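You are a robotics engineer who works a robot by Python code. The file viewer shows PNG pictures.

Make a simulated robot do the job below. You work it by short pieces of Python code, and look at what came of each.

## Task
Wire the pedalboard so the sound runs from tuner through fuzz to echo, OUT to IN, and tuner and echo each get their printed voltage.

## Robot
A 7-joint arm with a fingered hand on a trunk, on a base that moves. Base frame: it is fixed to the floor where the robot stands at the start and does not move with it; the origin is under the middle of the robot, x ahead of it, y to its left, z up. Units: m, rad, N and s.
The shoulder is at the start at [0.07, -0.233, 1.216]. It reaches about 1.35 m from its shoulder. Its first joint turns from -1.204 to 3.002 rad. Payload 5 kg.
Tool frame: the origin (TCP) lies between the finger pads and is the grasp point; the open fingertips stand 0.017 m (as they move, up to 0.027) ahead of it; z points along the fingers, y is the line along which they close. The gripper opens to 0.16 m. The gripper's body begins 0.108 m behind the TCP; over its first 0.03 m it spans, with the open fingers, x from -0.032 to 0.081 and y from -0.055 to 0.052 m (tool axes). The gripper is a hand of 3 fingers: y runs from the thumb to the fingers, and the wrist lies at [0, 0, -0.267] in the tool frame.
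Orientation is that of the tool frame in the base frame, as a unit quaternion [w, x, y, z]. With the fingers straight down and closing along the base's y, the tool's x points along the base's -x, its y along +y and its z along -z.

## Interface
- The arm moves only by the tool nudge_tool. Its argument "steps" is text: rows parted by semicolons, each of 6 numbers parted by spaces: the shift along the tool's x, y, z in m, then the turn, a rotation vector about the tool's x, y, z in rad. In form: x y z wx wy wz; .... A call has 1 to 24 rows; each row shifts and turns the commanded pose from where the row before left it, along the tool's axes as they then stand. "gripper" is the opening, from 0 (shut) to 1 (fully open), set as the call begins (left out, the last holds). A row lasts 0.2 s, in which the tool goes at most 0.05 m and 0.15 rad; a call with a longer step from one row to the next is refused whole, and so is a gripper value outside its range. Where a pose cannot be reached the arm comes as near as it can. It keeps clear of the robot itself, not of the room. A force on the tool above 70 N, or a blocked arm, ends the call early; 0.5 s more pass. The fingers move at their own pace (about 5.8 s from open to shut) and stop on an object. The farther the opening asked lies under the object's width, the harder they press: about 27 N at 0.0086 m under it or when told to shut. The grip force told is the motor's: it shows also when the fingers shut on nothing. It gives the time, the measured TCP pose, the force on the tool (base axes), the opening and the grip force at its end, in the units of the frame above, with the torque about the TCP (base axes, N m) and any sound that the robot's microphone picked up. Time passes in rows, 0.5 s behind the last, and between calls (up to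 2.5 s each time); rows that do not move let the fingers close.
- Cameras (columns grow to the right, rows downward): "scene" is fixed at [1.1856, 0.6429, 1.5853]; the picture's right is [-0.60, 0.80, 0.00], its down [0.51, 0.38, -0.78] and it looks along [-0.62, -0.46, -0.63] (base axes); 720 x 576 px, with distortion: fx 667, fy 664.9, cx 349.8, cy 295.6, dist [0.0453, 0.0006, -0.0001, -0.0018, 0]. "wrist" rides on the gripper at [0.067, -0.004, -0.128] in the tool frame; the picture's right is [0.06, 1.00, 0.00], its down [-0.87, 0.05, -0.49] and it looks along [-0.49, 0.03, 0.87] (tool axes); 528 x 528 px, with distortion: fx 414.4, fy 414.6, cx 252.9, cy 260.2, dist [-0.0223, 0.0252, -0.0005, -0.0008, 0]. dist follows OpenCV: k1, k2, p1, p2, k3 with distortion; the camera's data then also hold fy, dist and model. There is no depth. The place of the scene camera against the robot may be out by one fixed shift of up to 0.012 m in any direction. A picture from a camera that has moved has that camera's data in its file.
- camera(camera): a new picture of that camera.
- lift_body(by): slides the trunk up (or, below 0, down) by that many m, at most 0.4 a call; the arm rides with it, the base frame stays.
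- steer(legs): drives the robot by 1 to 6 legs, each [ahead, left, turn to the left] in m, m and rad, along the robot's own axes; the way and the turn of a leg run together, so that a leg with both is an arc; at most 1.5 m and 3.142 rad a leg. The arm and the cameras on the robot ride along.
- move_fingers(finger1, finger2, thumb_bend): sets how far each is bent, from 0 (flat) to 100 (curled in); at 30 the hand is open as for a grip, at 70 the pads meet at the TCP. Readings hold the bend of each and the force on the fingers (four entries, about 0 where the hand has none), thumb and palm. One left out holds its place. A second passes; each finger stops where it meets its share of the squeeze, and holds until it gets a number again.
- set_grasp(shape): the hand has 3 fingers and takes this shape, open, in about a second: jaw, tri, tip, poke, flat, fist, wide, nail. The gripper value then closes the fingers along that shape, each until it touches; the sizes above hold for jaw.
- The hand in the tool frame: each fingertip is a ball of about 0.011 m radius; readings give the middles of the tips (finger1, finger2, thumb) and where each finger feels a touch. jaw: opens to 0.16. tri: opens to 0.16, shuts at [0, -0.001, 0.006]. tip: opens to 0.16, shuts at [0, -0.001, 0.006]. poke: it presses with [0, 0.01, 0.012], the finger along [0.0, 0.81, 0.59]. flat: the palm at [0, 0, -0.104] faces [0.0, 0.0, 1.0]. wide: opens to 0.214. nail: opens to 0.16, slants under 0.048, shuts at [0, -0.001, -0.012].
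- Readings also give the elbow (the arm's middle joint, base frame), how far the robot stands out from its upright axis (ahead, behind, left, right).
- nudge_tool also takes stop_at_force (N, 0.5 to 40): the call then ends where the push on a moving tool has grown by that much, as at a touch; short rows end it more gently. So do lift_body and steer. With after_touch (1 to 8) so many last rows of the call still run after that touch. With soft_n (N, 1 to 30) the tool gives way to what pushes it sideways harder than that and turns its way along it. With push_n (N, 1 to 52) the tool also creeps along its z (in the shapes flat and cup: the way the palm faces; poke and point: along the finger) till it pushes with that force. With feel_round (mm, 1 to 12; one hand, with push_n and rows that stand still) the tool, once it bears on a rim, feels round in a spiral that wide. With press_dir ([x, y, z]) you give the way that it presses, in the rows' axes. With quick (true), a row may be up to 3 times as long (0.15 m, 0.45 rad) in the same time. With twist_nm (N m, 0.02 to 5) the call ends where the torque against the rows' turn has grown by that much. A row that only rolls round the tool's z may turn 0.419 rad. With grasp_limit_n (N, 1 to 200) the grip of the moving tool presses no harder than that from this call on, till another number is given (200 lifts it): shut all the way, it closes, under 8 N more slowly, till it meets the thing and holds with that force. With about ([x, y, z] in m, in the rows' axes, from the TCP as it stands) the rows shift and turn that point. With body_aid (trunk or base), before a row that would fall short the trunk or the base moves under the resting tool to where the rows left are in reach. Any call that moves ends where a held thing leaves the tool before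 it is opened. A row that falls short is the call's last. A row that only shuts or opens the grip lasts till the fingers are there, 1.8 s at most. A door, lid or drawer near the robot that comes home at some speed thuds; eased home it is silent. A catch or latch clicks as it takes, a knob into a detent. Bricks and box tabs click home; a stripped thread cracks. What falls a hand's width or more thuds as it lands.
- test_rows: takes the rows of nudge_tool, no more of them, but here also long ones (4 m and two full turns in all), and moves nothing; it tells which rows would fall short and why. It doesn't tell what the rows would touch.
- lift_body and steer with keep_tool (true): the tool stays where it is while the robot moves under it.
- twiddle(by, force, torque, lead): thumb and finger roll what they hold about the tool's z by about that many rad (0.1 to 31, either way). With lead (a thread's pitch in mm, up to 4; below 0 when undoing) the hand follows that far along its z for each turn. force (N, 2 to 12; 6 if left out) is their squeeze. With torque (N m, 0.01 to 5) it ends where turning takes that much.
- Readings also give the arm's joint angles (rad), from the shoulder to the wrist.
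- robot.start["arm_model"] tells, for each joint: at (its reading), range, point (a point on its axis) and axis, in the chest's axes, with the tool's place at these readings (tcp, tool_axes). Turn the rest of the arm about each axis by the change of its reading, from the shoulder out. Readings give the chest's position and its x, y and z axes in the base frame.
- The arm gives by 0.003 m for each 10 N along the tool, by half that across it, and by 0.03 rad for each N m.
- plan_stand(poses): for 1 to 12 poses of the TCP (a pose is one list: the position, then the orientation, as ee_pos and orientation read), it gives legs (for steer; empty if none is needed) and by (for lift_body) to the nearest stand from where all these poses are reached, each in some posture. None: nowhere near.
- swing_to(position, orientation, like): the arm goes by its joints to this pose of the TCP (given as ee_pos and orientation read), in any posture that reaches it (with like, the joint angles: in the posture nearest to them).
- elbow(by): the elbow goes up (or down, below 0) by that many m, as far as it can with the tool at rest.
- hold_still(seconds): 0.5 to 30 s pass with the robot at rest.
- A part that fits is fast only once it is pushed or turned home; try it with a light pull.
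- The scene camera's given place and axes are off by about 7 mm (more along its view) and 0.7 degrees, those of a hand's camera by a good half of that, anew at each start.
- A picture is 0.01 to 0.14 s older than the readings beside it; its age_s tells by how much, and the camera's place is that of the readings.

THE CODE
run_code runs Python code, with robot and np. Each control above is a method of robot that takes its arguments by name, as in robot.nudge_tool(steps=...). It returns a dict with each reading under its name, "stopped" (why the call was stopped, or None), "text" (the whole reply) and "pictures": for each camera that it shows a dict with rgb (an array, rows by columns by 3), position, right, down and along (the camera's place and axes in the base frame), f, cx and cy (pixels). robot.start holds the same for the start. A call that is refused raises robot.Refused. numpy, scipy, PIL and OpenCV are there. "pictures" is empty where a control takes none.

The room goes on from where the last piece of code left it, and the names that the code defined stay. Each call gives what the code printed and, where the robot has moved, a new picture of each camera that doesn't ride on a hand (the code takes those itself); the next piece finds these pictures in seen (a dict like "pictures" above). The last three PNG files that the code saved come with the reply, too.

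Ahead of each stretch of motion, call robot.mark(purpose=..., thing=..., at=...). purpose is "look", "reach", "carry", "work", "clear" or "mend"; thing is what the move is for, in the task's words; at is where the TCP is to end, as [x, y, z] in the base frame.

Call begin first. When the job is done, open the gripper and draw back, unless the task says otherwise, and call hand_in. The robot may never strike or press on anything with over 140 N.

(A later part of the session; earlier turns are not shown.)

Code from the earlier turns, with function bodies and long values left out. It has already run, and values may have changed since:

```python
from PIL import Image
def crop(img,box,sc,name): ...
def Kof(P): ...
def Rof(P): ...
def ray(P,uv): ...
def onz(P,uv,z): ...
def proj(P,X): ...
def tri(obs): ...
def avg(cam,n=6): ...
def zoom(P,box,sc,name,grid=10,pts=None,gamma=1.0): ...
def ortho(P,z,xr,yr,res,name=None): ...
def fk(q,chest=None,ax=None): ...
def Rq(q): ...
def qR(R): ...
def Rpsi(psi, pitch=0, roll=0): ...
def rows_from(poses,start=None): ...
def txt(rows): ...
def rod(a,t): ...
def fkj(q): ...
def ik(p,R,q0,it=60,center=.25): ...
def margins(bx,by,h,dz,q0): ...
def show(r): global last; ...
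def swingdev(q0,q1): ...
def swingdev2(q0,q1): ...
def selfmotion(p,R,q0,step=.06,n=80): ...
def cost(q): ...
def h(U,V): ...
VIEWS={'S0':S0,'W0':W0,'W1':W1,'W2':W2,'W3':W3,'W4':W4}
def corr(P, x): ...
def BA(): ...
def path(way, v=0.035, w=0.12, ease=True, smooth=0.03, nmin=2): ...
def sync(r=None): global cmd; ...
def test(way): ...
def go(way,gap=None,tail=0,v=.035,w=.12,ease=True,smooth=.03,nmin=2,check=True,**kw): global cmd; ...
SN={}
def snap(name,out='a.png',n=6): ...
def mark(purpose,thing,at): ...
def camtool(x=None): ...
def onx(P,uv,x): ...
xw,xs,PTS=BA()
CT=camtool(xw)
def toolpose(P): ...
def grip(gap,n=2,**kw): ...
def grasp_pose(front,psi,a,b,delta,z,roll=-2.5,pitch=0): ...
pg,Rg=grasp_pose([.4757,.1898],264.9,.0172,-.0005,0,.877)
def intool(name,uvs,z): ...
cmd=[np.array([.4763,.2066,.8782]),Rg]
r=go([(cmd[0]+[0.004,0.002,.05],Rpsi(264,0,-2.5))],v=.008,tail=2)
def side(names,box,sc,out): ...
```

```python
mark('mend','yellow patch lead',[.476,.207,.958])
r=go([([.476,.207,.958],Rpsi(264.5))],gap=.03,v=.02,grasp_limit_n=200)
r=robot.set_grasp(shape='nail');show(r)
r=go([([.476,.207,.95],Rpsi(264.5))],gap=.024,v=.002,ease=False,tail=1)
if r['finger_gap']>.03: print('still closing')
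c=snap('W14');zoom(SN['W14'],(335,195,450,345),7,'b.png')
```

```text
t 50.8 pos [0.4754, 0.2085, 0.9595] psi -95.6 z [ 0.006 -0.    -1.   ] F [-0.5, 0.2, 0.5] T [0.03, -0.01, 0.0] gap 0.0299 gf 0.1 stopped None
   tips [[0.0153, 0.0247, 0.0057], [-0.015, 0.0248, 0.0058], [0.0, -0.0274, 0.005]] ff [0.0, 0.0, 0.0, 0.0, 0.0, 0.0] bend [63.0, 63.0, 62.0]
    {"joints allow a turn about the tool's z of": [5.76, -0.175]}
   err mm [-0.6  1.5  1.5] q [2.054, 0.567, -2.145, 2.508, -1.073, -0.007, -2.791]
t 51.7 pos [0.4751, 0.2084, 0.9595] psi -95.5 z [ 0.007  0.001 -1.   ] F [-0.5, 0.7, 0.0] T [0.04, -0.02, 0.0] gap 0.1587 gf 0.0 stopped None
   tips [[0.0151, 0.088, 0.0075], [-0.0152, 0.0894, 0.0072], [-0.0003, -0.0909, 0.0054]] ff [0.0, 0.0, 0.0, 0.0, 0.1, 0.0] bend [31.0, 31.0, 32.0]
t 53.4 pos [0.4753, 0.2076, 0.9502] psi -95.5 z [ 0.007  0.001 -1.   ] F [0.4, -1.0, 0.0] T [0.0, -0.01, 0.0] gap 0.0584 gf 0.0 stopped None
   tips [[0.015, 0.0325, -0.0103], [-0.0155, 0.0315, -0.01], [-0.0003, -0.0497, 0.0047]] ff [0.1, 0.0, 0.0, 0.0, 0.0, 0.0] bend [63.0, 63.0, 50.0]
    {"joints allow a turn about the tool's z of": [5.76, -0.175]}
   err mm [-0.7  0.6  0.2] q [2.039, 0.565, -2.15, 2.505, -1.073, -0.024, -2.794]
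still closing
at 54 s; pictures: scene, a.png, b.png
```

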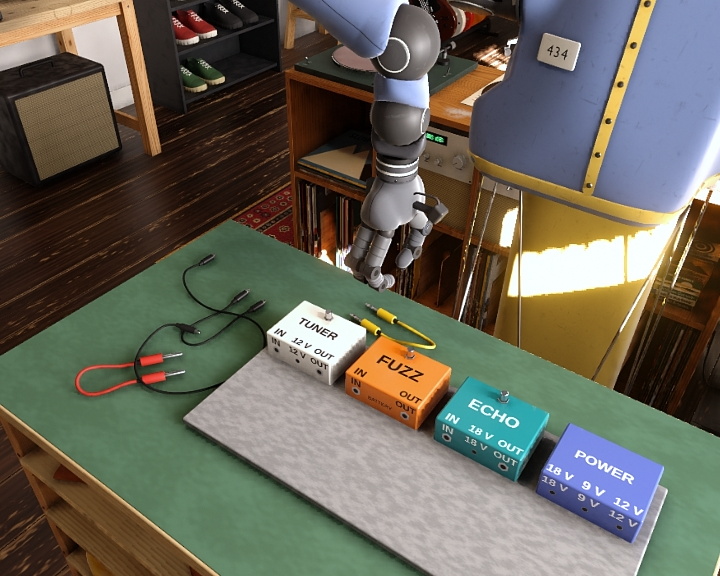

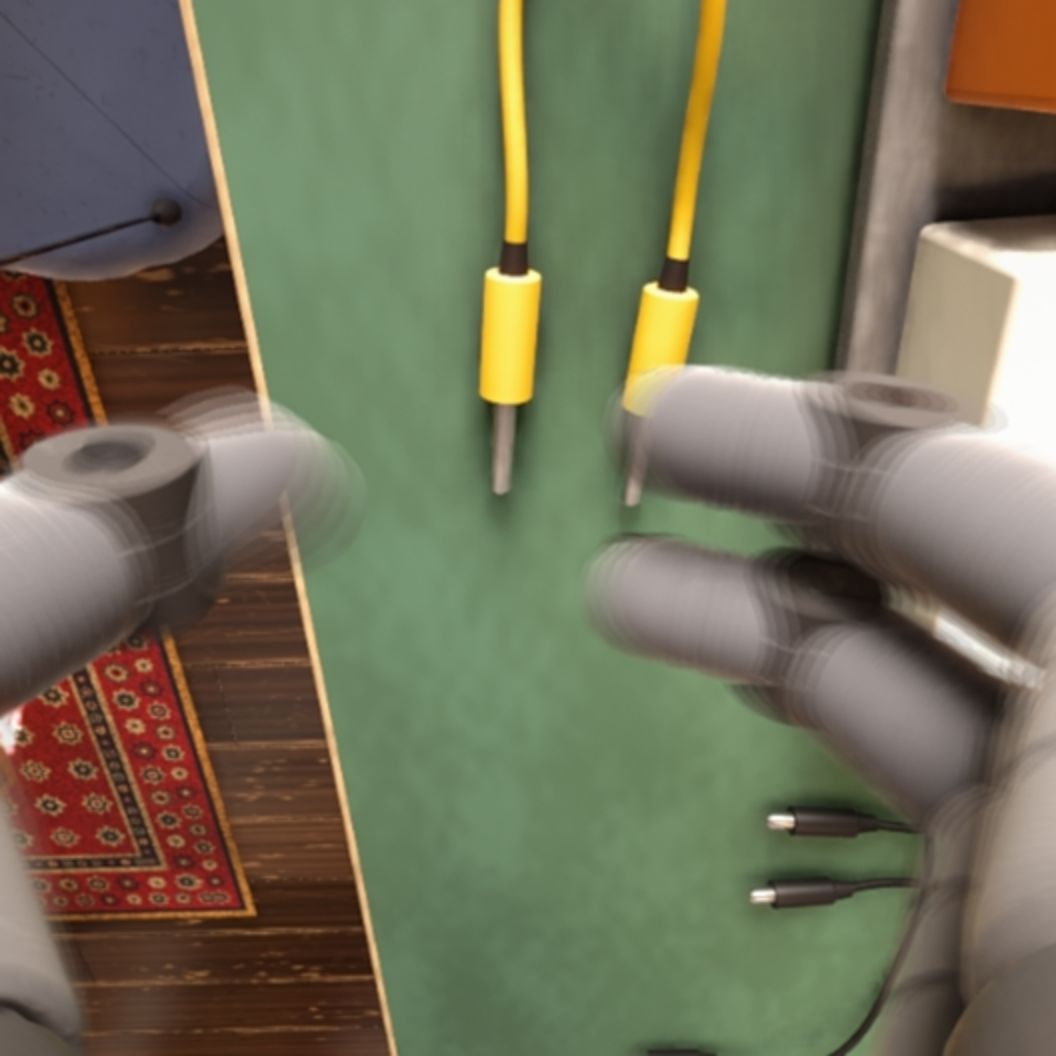

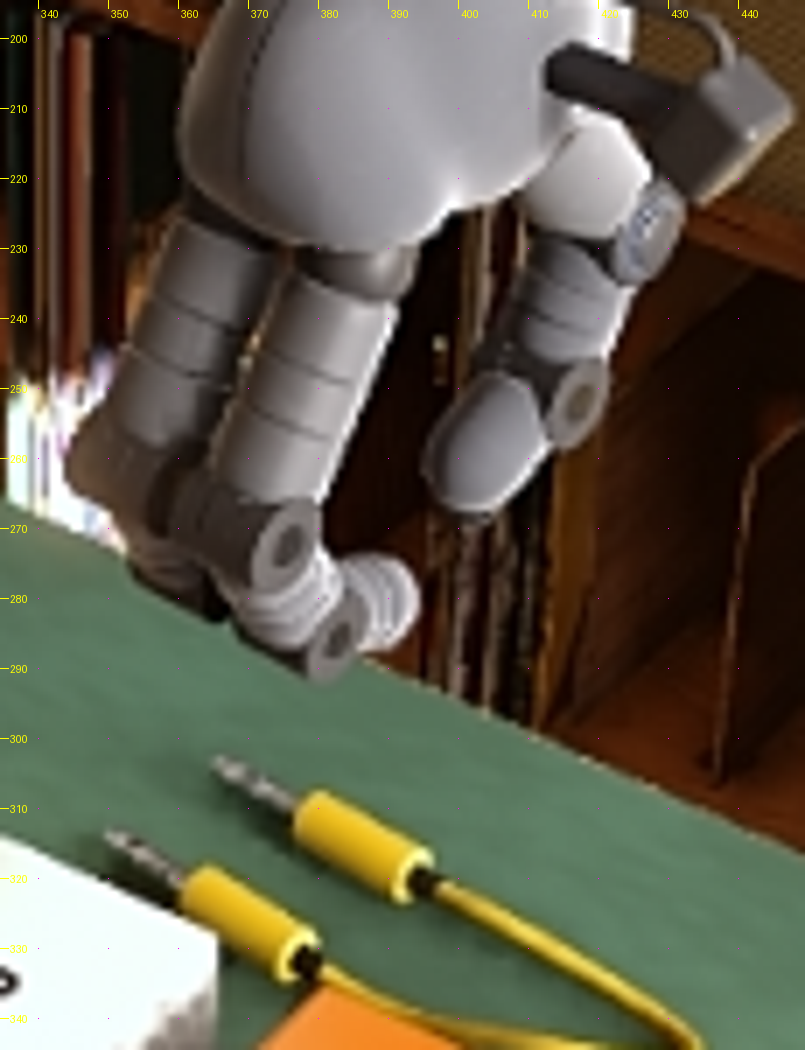

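```python
rr=robot.camera(camera='wrist');print({k:v for k,v in rr.items() if k!='pictures'})
c=snap('W14');zoom(SN['W14'],(335,195,450,345),7,'b.png')
```

```text
{'stopped': None, 'text': 'taken', 'taken': ''}
at 54 s; pictures: a.png, b.png
```

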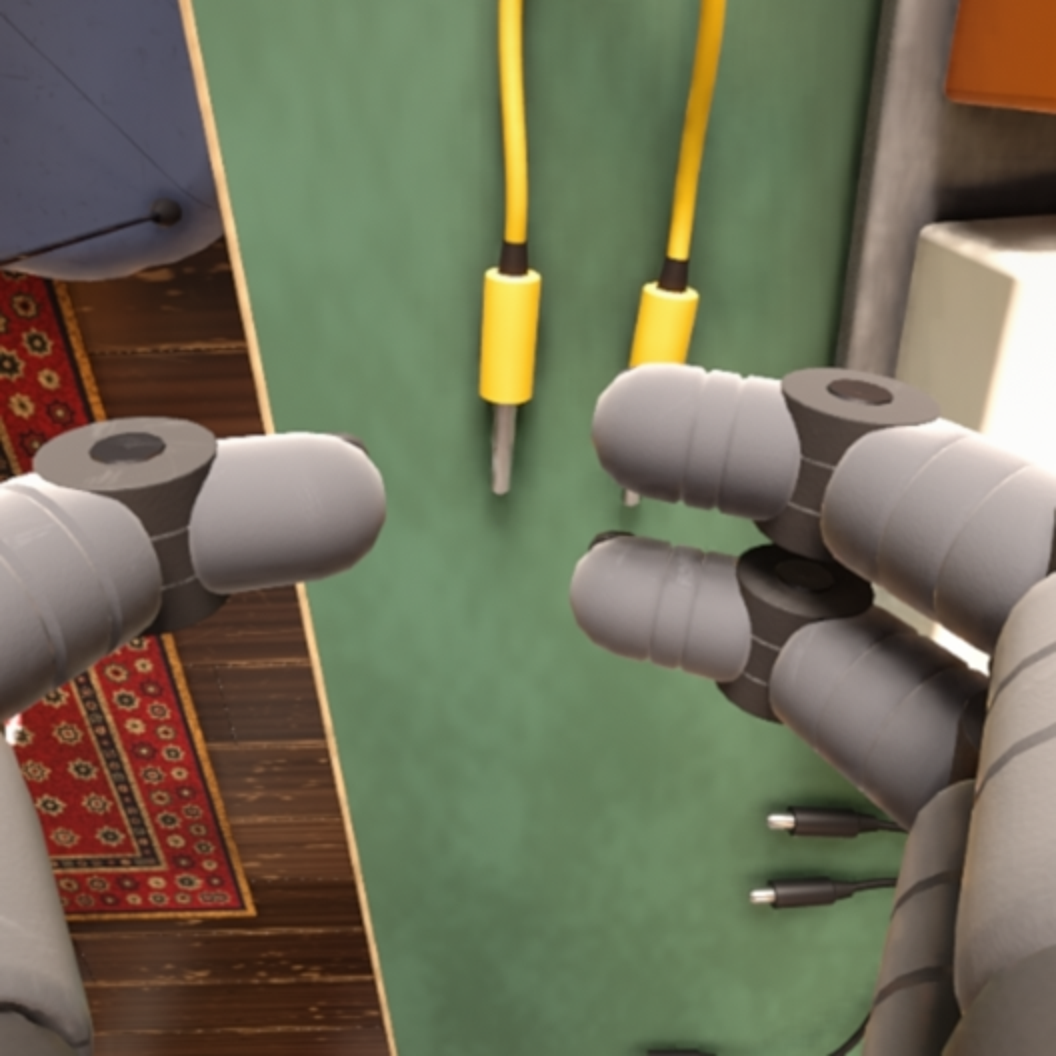

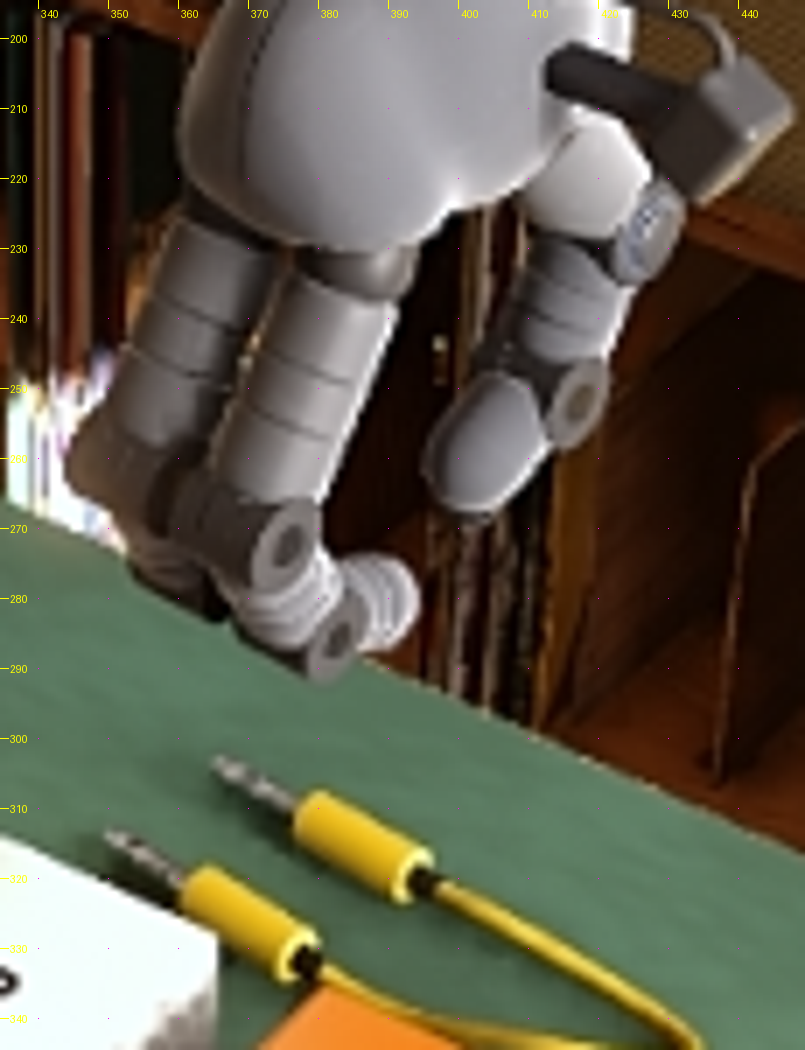

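```python
print('thumb dip',onx(CT,h(127,448),.012),'ball',onx(CT,h(312,505),0),'\nf1 dip',onx(CT,h(860,391),.027),'ball',onx(CT,h(662,431),.015),'\nf2 dip',onx(CT,h(803,573),-.003),'ball',onx(CT,h(630,597),-.015))
o=intool('W14',[h(501,490),h(506,394),h(512,277)],.8672)
o2=intool('W14',[h(631,502),h(671,292)],.8672)
zoom(VIEWS['W14'],(100,170,400,340),4.5,'a.png',grid=20,gamma=.7)
```

```text
thumb dip [ 0.012  -0.053  -0.0221] ball [ 0.     -0.0294 -0.0142] 
f1 dip [ 0.027   0.0467 -0.0234] ball [ 0.015   0.0237 -0.0124] 
f2 dip [-0.003   0.0466 -0.0218] ball [-0.015   0.0227 -0.0131]
[0.4735 0.1603 0.8672] [-46.7   1.1  83.6]
[0.4761 0.1895 0.8672] [-17.4   0.9  83.6]
[0.4789 0.2207 0.8672] [13.9  0.7 83.6]
heading 264.9 len [29.3 31.3]
[0.511  0.155  0.8672] [-48.3  39.   83.8]
[0.5192 0.2154 0.8672] [12.6 41.2 83.8]
heading 262.3 len [60.9]
at 54 s; pictures: a.png
```

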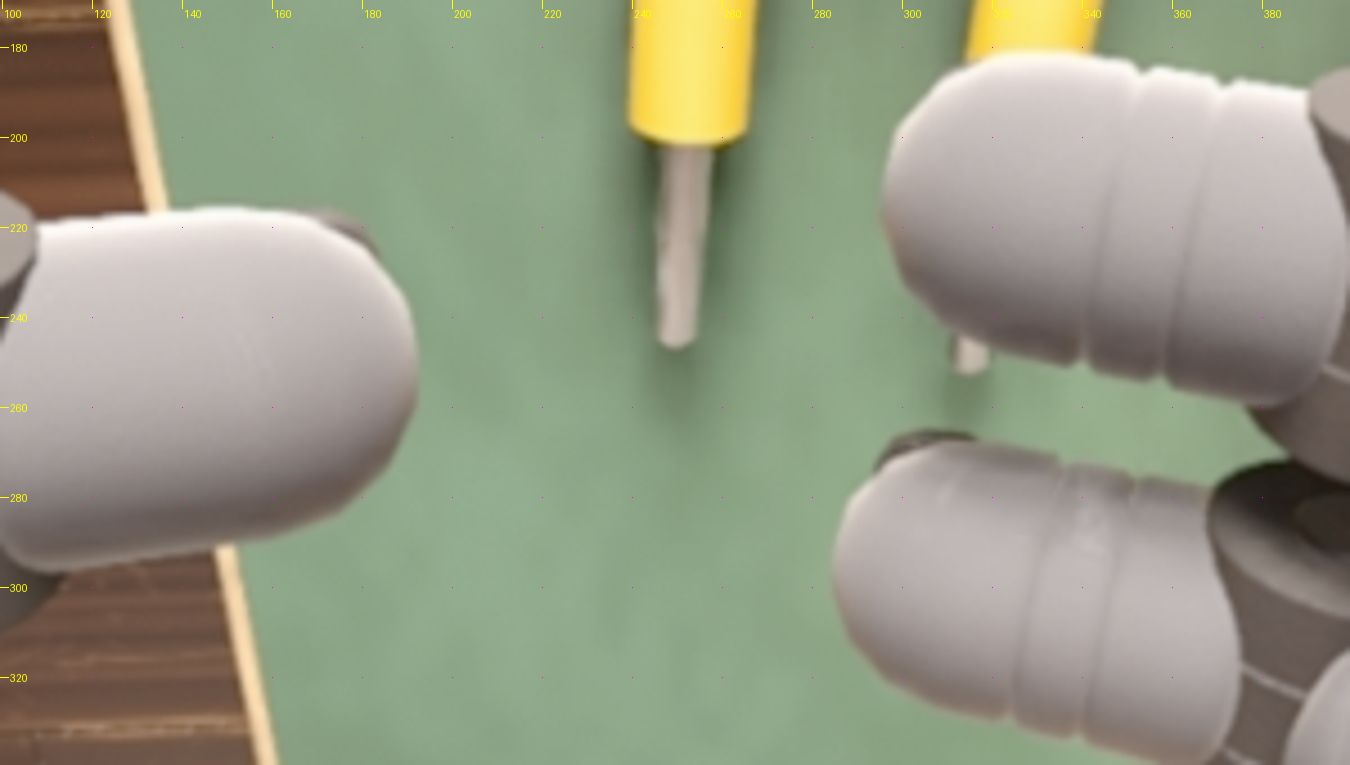

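```python
pg,Rg=grasp_pose([.4761,.1893],264.9,.0165,-.002,0,.860,roll=0)
mark('mend','yellow patch lead',pg-Rg[:,1]*.014)
r=go([(pg+[0,0,.014],Rg)],gap=.018,v=.012,tail=2)
c=snap('W15');print(toolpose(VIEWS['W15']))
```

```text
t 56.4 pos [0.4744, 0.2059, 0.8735] psi -95.1 z [ 0.004 -0.002 -1.   ] F [0.7, -1.1, -1.2] T [0.04, -0.01, -0.01] gap 0.0185 gf 0.0 stopped None
   tips [[0.0147, 0.0202, -0.0115], [-0.0153, 0.0195, -0.012], [0.0007, -0.0208, -0.0141]] ff [0.0, 0.0, 0.1, 0.1, 0.1, 0.0] bend [71.0, 71.0, 56.0]
    {'mean force': [-0.19, -0.34, 0.0], "joints allow a turn about the tool's z of": [5.76, 0.0]}
   err mm [-1.2 -0.  -0.5] q [1.894, 0.538, -2.217, 2.45, -1.049, -0.183, -2.85]
(array([0.4751, 0.2049, 0.8747]), array([[ 0.0883,  0.9961,  0.002 ],
       [ 0.9961, -0.0883, -0.0021],
       [-0.0019,  0.0022, -1.    ]]))
at 56 s; pictures: scene, a.png
```

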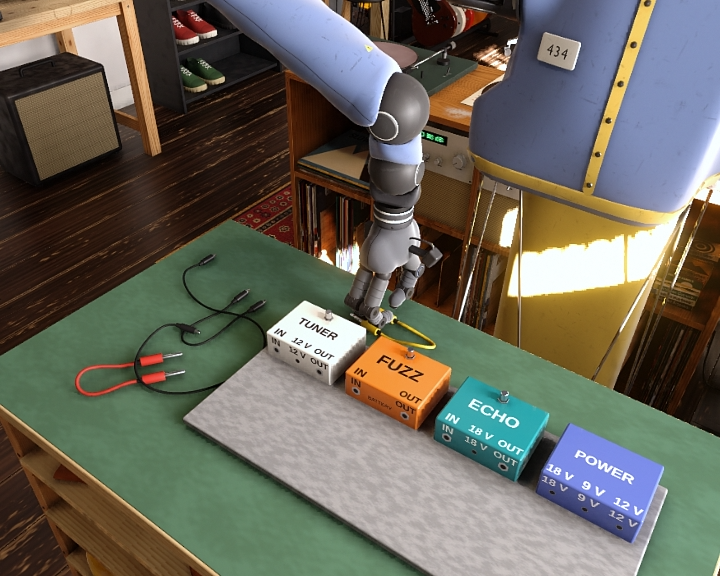

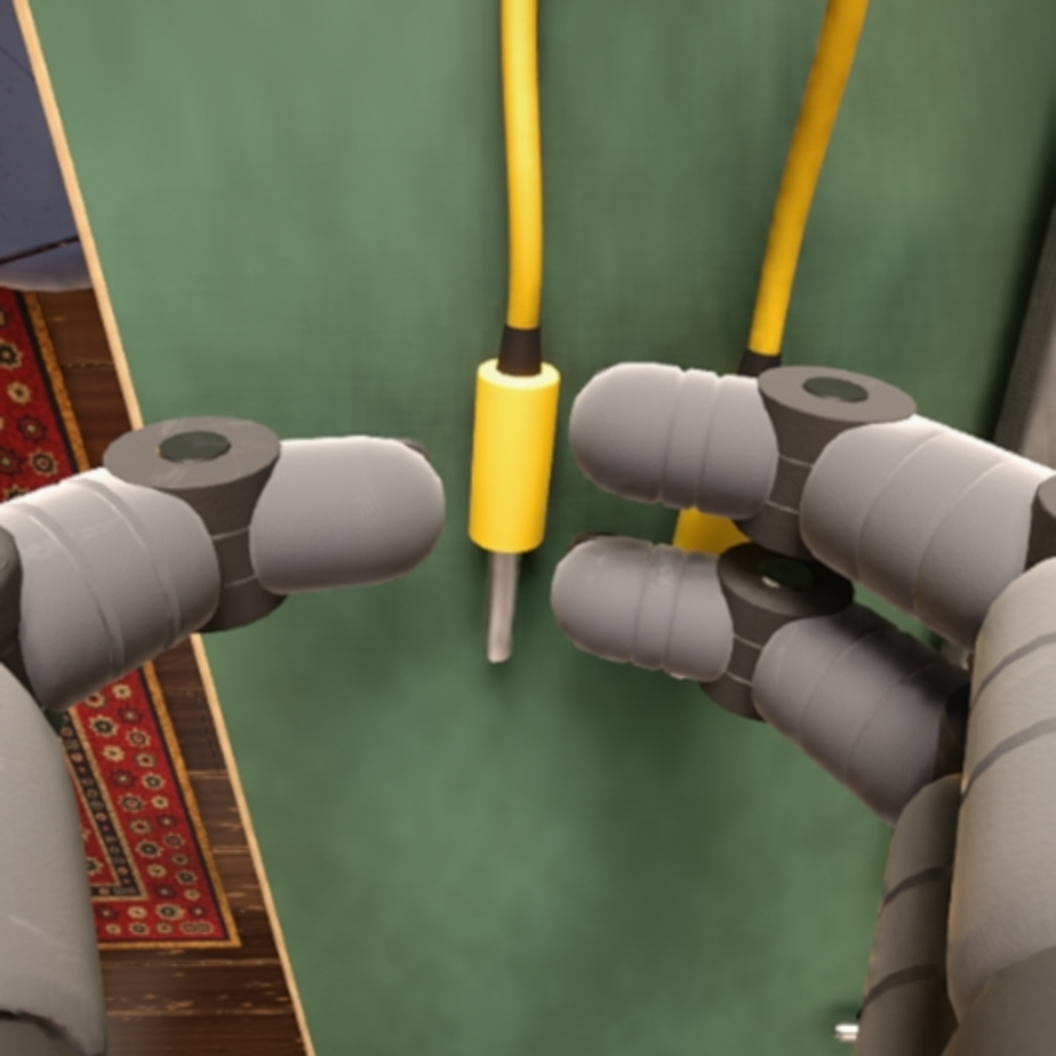

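```python
o=intool('W15',[h(499,658),h(507,538),h(518,376)],.8672)
Rg2=Rpsi(264.9,0,-1.5);Y=Rg[:,1]
r=go([(pg+[0,0,.0055]-Y*.0025,Rg2),(pg+[0,0,.002]-Y*.014,Rg2),(pg+[0,0,-.002]-Y*.0135,Rg2)],v=.0028,stop_at_force=4,ease=False)
c=snap('W16');print(toolpose(VIEWS['W16']))
```

```text
[0.4729 0.1584 0.8672] [-46.5   1.9   7.6]
[0.4755 0.1875 0.8672] [-17.3   1.9   7.5]
[0.4784 0.2198 0.8672] [15.1  2.   7.5]
heading 264.9 len [29.2 32.4]
t 58.1 pos [0.4699, 0.2073, 0.8656] psi -95.1 z [ 0.027  0.    -1.   ] F [0.4, 0.8, 2.7] T [-0.05, -0.15, 0.02] gap 0.0185 gf 0.1 stopped stopped in row 6: the force on the tool changed by as much as was asked; the commanded pose now lies on the row's line, as far along as the tool got
   tips [[0.0147, 0.0202, -0.0115], [-0.0153, 0.0195, -0.012], [0.0007, -0.0208, -0.0141]] ff [0.0, 2.9, 0.0, 0.1, 0.0, 0.0] bend [71.0, 71.0, 56.0]
    {'touch': [None, [-0.015, 0.0444, -0.0082], None], "joints allow a turn about the tool's z of": [5.76, -0.175], 'stopped in row 6': "the force on the tool changed by as much as was asked; the commanded pose now lies on the row's line, as far along as the tool got"}
(array([0.4694, 0.2064, 0.865 ]), array([[ 0.0882,  0.9957,  0.0278],
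       [ 0.9961, -0.0882, -0.0023],
       [ 0.0001,  0.0278, -0.9996]]))
at 58 s; pictures: scene, a.png
```

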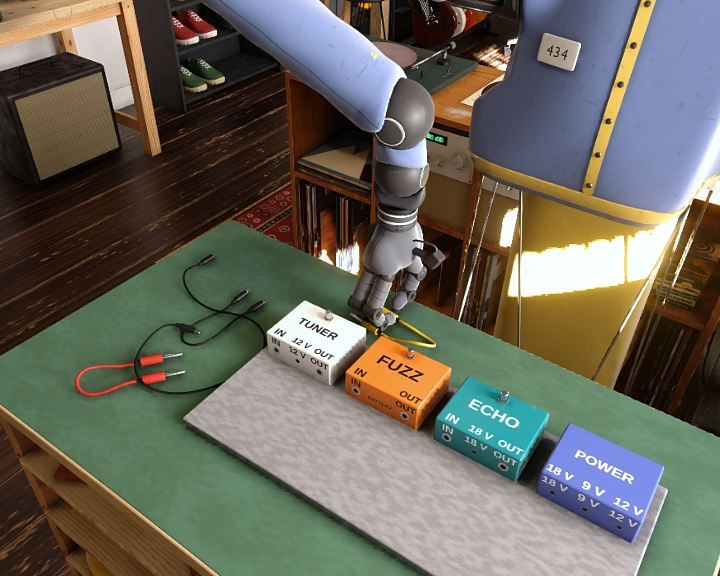

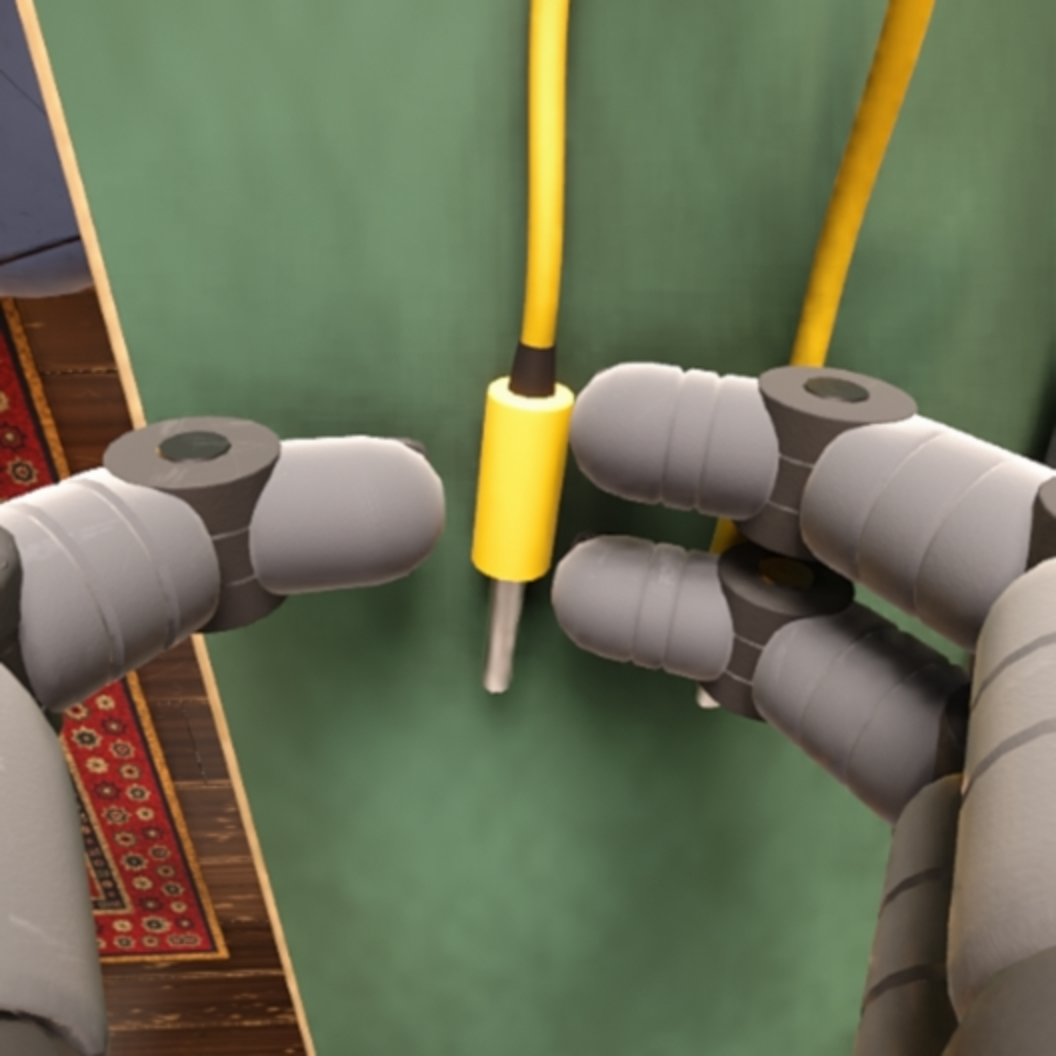

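```python
p0=cmd[0].copy();pg2=pg-Y*.019
r=go([(p0+[0,0,.0015]-Y*.001,Rg2),(pg2+[0,0,.005]+Y*.002,Rg2),(pg2+[0,0,.002],Rg2),(pg2+[0,0,-.002],Rg2)],v=.003,stop_at_force=4,ease=False,smooth=0)
c=snap('W17');print(toolpose(VIEWS['W17']))
```

```text
t 60.2 pos [0.4565, 0.2077, 0.8577] psi -95.1 z [ 0.028 -0.001 -1.   ] F [-0.3, 0.8, 2.1] T [0.0, 0.06, -0.03] gap 0.0174 gf 0.0 stopped stopped in row 7: the force on the tool changed by as much as was asked; the commanded pose now lies on the row's line, as far along as the tool got
   tips [[0.0147, 0.0202, -0.0115], [-0.0149, 0.02, -0.0116], [0.0007, -0.0208, -0.0141]] ff [0.1, 0.0, 0.1, 0.1, 1.7, 0.0] bend [71.0, 71.0, 57.0]
    {'touch': [None, None, [0.0004, -0.0214, -0.001]], "joints allow a turn about the tool's z of": [5.76, -0.175], 'stopped in row 7': "the force on the tool changed by as much as was asked; the commanded pose now lies on the row's line, as far along as the tool got"}
(array([0.4571, 0.2079, 0.8584]), array([[ 0.0882,  0.9957,  0.0274],
       [ 0.9961, -0.0881, -0.0027],
       [-0.0002,  0.0275, -0.9996]]))
at 60 s; pictures: scene, a.png
```

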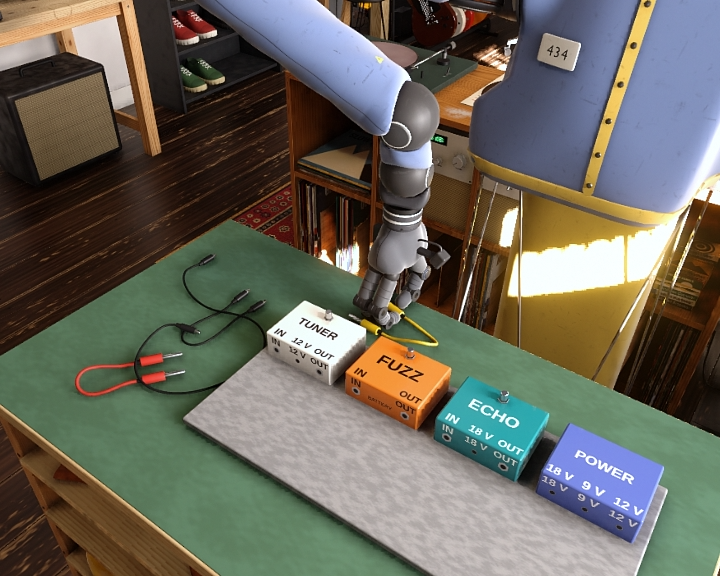

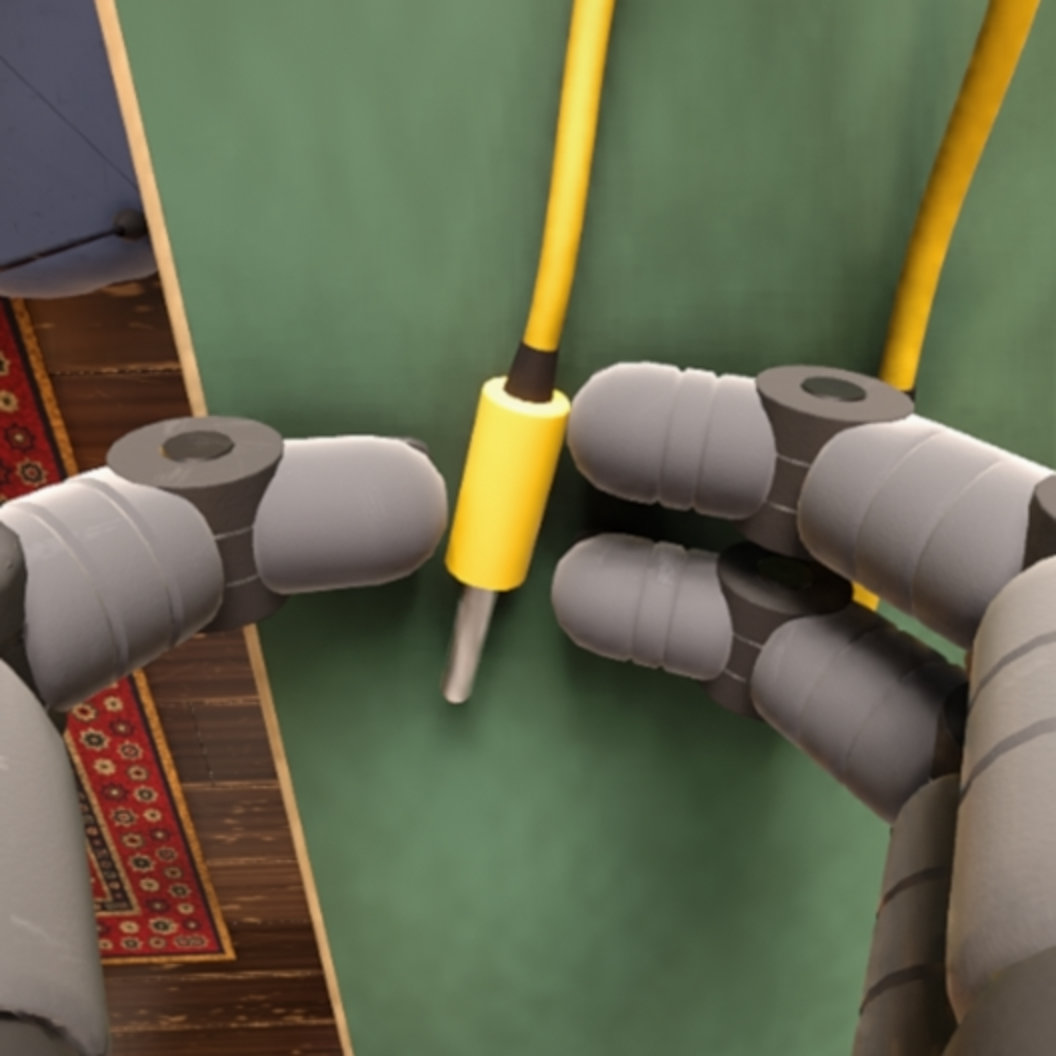

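```python
o=intool('W17',[h(456,698),h(486,574),h(526,397)],.8672)
r=robot.nudge_tool(steps='0 0 0 0.008 0 0; 0 0 0 0.008 0 0; 0 0 0 0 0 0; 0 0 0 0 0 0; 0 0 0 0 0 0',gripper=0,push_n=3,grasp_limit_n=8);show(r);sync(r)
c=snap('W18');print(toolpose(VIEWS['W18']))
```

```text
[0.447  0.1653 0.8672] [-43.2  -6.   -8.9]
[0.4539 0.1931 0.8672] [-15.   -1.6  -8.8]
[0.4614 0.2252 0.8672] [17.6  3.  -8.7]
heading 256.5 len [28.6 32.9]
t 61.7 pos [0.4563, 0.2077, 0.8572] psi -94.9 z [ 0.013 -0.002 -1.   ] F [-1.0, -0.9, 4.3] T [-0.01, -0.01, 0.03] gap 0.0097 gf 7.7 stopped None
   tips [[0.0152, 0.0144, -0.0122], [-0.0152, 0.0143, -0.0126], [0.0002, -0.0162, -0.0143]] ff [3.3, 3.3, 0.0, 0.1, 6.9, 0.0] bend [73.0, 73.0, 59.0]
    {'mean force': [-0.12, -0.19, 1.89], 'touch': [[0.0141, 0.0069, -0.0097], [-0.0142, 0.0069, -0.0104], [0.0001, -0.0067, -0.0113]], "joints allow a turn about the tool's z of": [5.76, -0.175]}
(array([0.4573, 0.2073, 0.8579]), array([[ 0.0867,  0.9962,  0.0124],
       [ 0.9962, -0.0867,  0.0001],
       [ 0.0012,  0.0123, -0.9999]]))
at 62 s; pictures: scene, a.png
```

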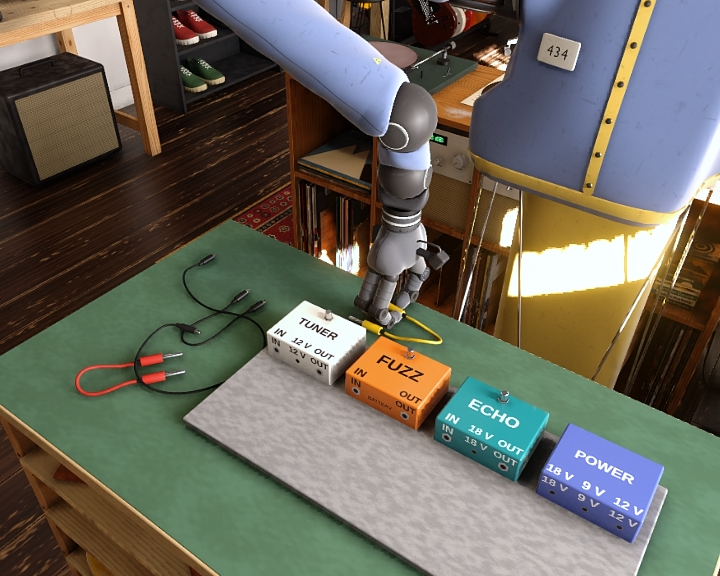

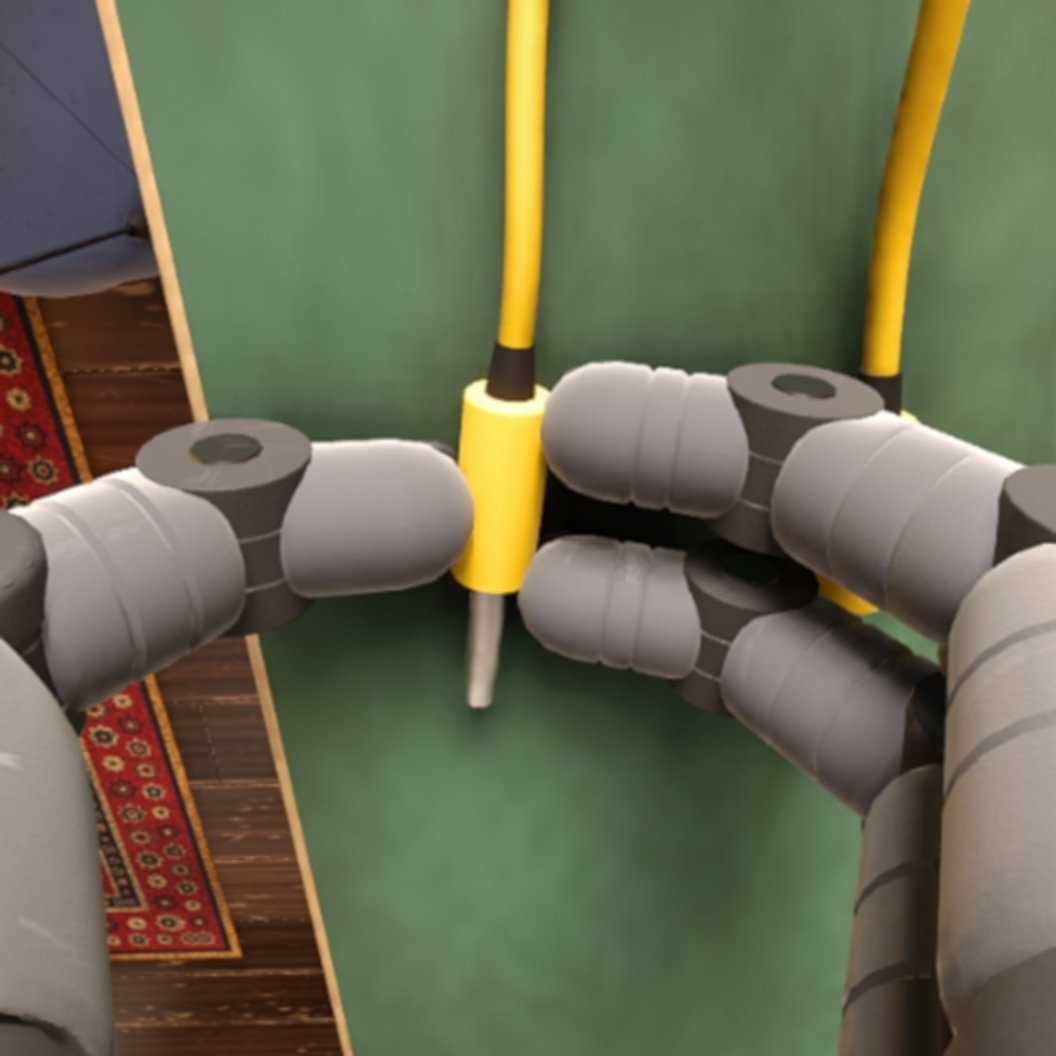

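```python
o=intool('W18',[h(479,704),h(494,577),h(507,399)],.8672)
mark('carry','yellow patch lead',[.73,.36,.88])
print(test([([.466,.209,.91],Rpsi(264)),([.50,.25,1.05],Rpsi(250))]))
r=go([([.466,.209,.91],Rpsi(264))],v=.008,tail=1)
c=snap('W19');side(['W18','W19'],(200,160,300,370),5.5,'b.png')
```

```text
[0.4517 0.1635 0.8672] [-44.1  -1.6  -9.4]
[0.4556 0.1922 0.8672] [-15.2  -0.2  -9.3]
[0.4588 0.2246 0.8672] [17.3  0.2 -9.3]
heading 263.4 len [28.9 32.5]
every row is in reach
t 64.1 pos [0.4657, 0.2101, 0.9104] psi -96.1 z [-0.    -0.003 -1.   ] F [0.0, 0.0, -0.2] T [-0.02, 0.01, -0.01] gap 0.0088 gf 7.7 stopped None
   tips [[0.0152, 0.0144, -0.0122], [-0.0152, 0.0143, -0.0126], [-0.0007, -0.0168, -0.0131]] ff [2.4, 2.6, 0.0, 0.1, 5.2, 0.0] bend [73.0, 73.0, 59.0]
    {'touch': [[0.0148, 0.0059, -0.0087], [-0.0131, 0.0053, -0.0093], [0.0002, -0.0071, -0.0107]], "joints allow a turn about the tool's z of": [5.76, -0.175]}
   err mm [-0.3  1.1  0.4] q [1.958, 0.541, -2.183, 2.494, -1.061, -0.113, -2.787]
at 64 s; pictures: scene, a.png, b.png
```

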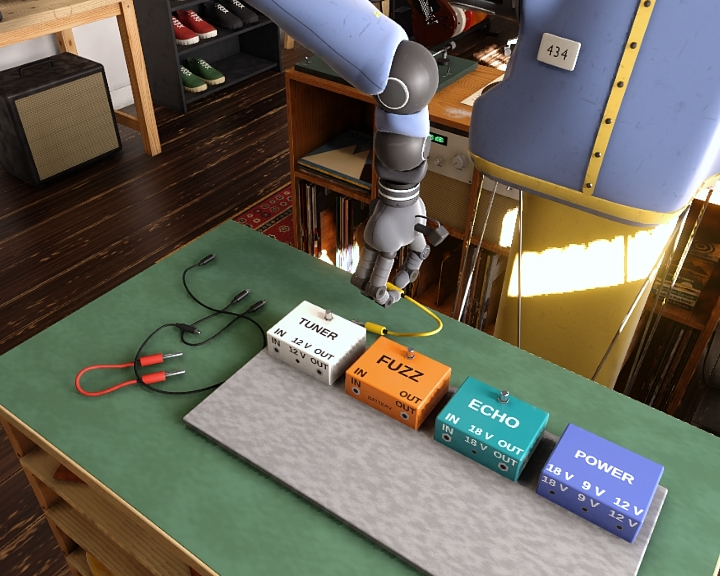

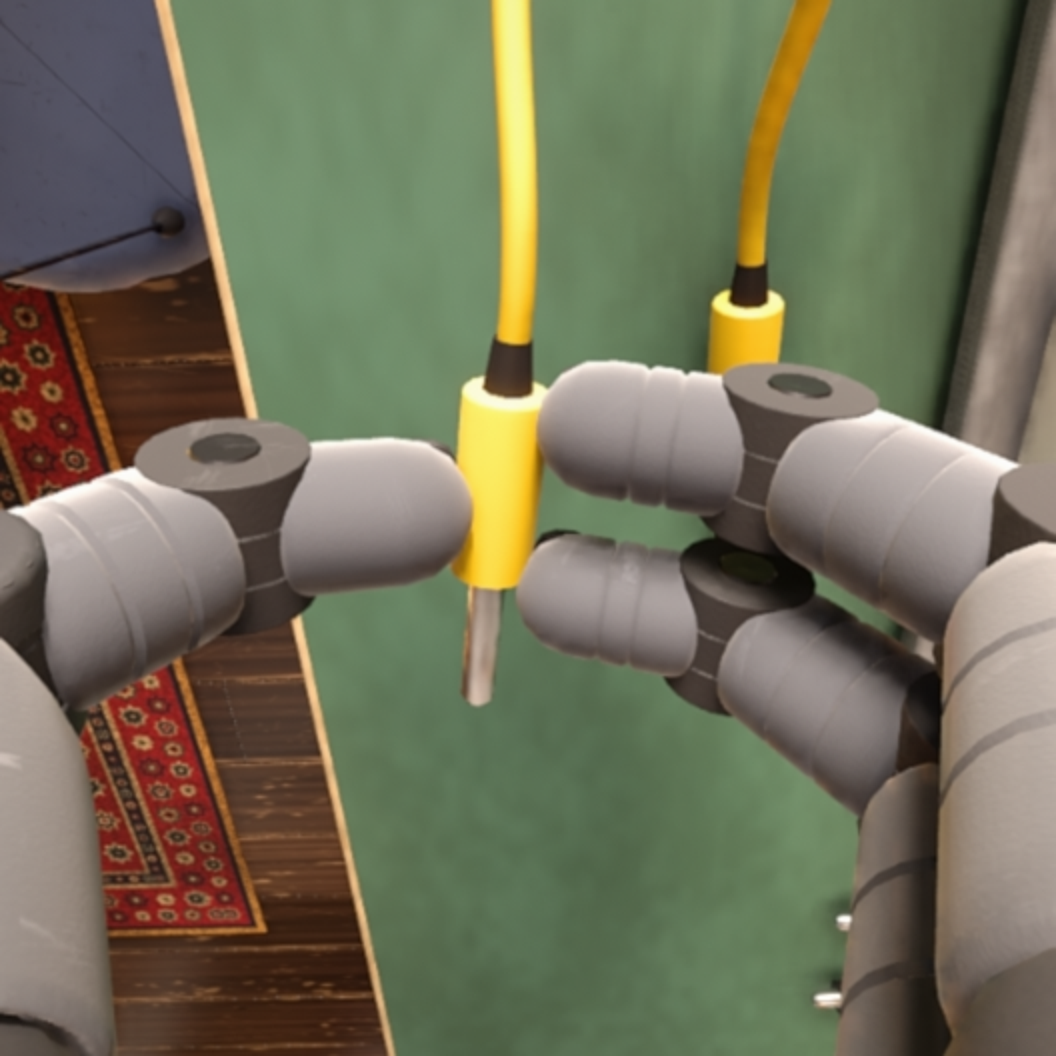

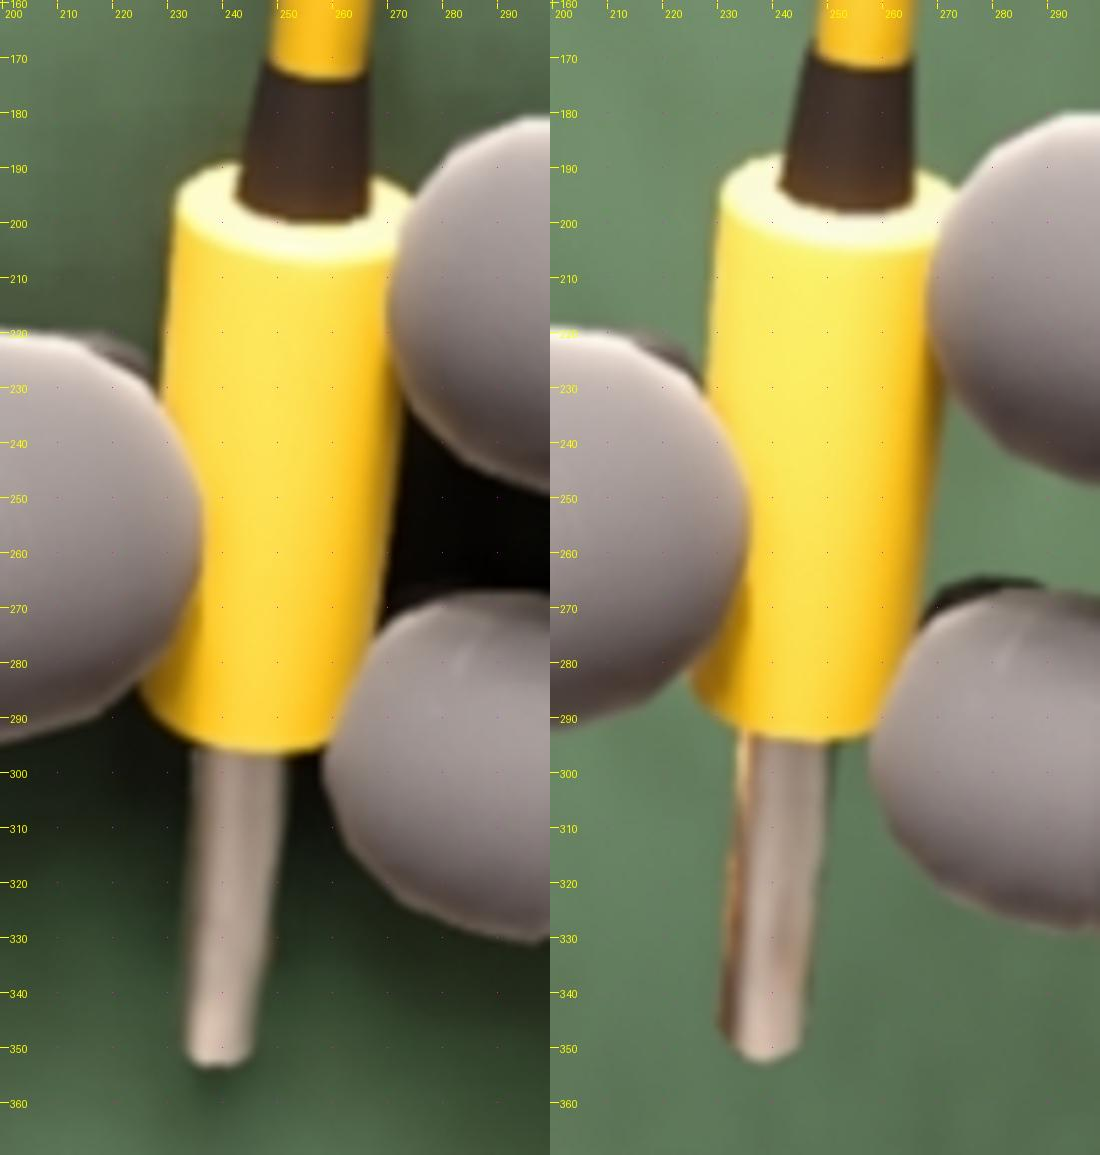

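```python
r=go([([.50,.23,1.06],Rpsi(255))],v=.015,w=.05,tail=1)
c=snap('W20');side(['W19','W20'],(200,160,300,370),4,'b.png');zoom(SN['W20'],(320,140,520,400),4,'c.png',grid=20)
```

```text
t 67.4 pos [0.501, 0.2302, 1.0589] psi -105.1 z [-0.003 -0.002 -1.   ] F [-0.3, -0.5, -0.9] T [-0.02, -0.01, -0.03] gap 0.0051 gf 3.8 stopped None
   tips [[0.0144, 0.0111, -0.013], [-0.015, 0.0145, -0.0102], [0.0, -0.0158, -0.0134]] ff [0.0, 3.2, 0.1, 0.0, 3.1, 0.0] bend [75.0, 73.0, 60.0]
    {'touch': [None, [-0.0093, 0.0071, -0.003], [-0.0053, -0.0073, -0.0017]], "joints allow a turn about the tool's z of": [5.585, -0.349]}
   err mm [ 1.   0.2 -1.1] q [2.206, 0.574, -2.023, 2.459, -1.115, 0.26, -2.627]
at 68 s; pictures: scene, a.png, b.png, c.png
```

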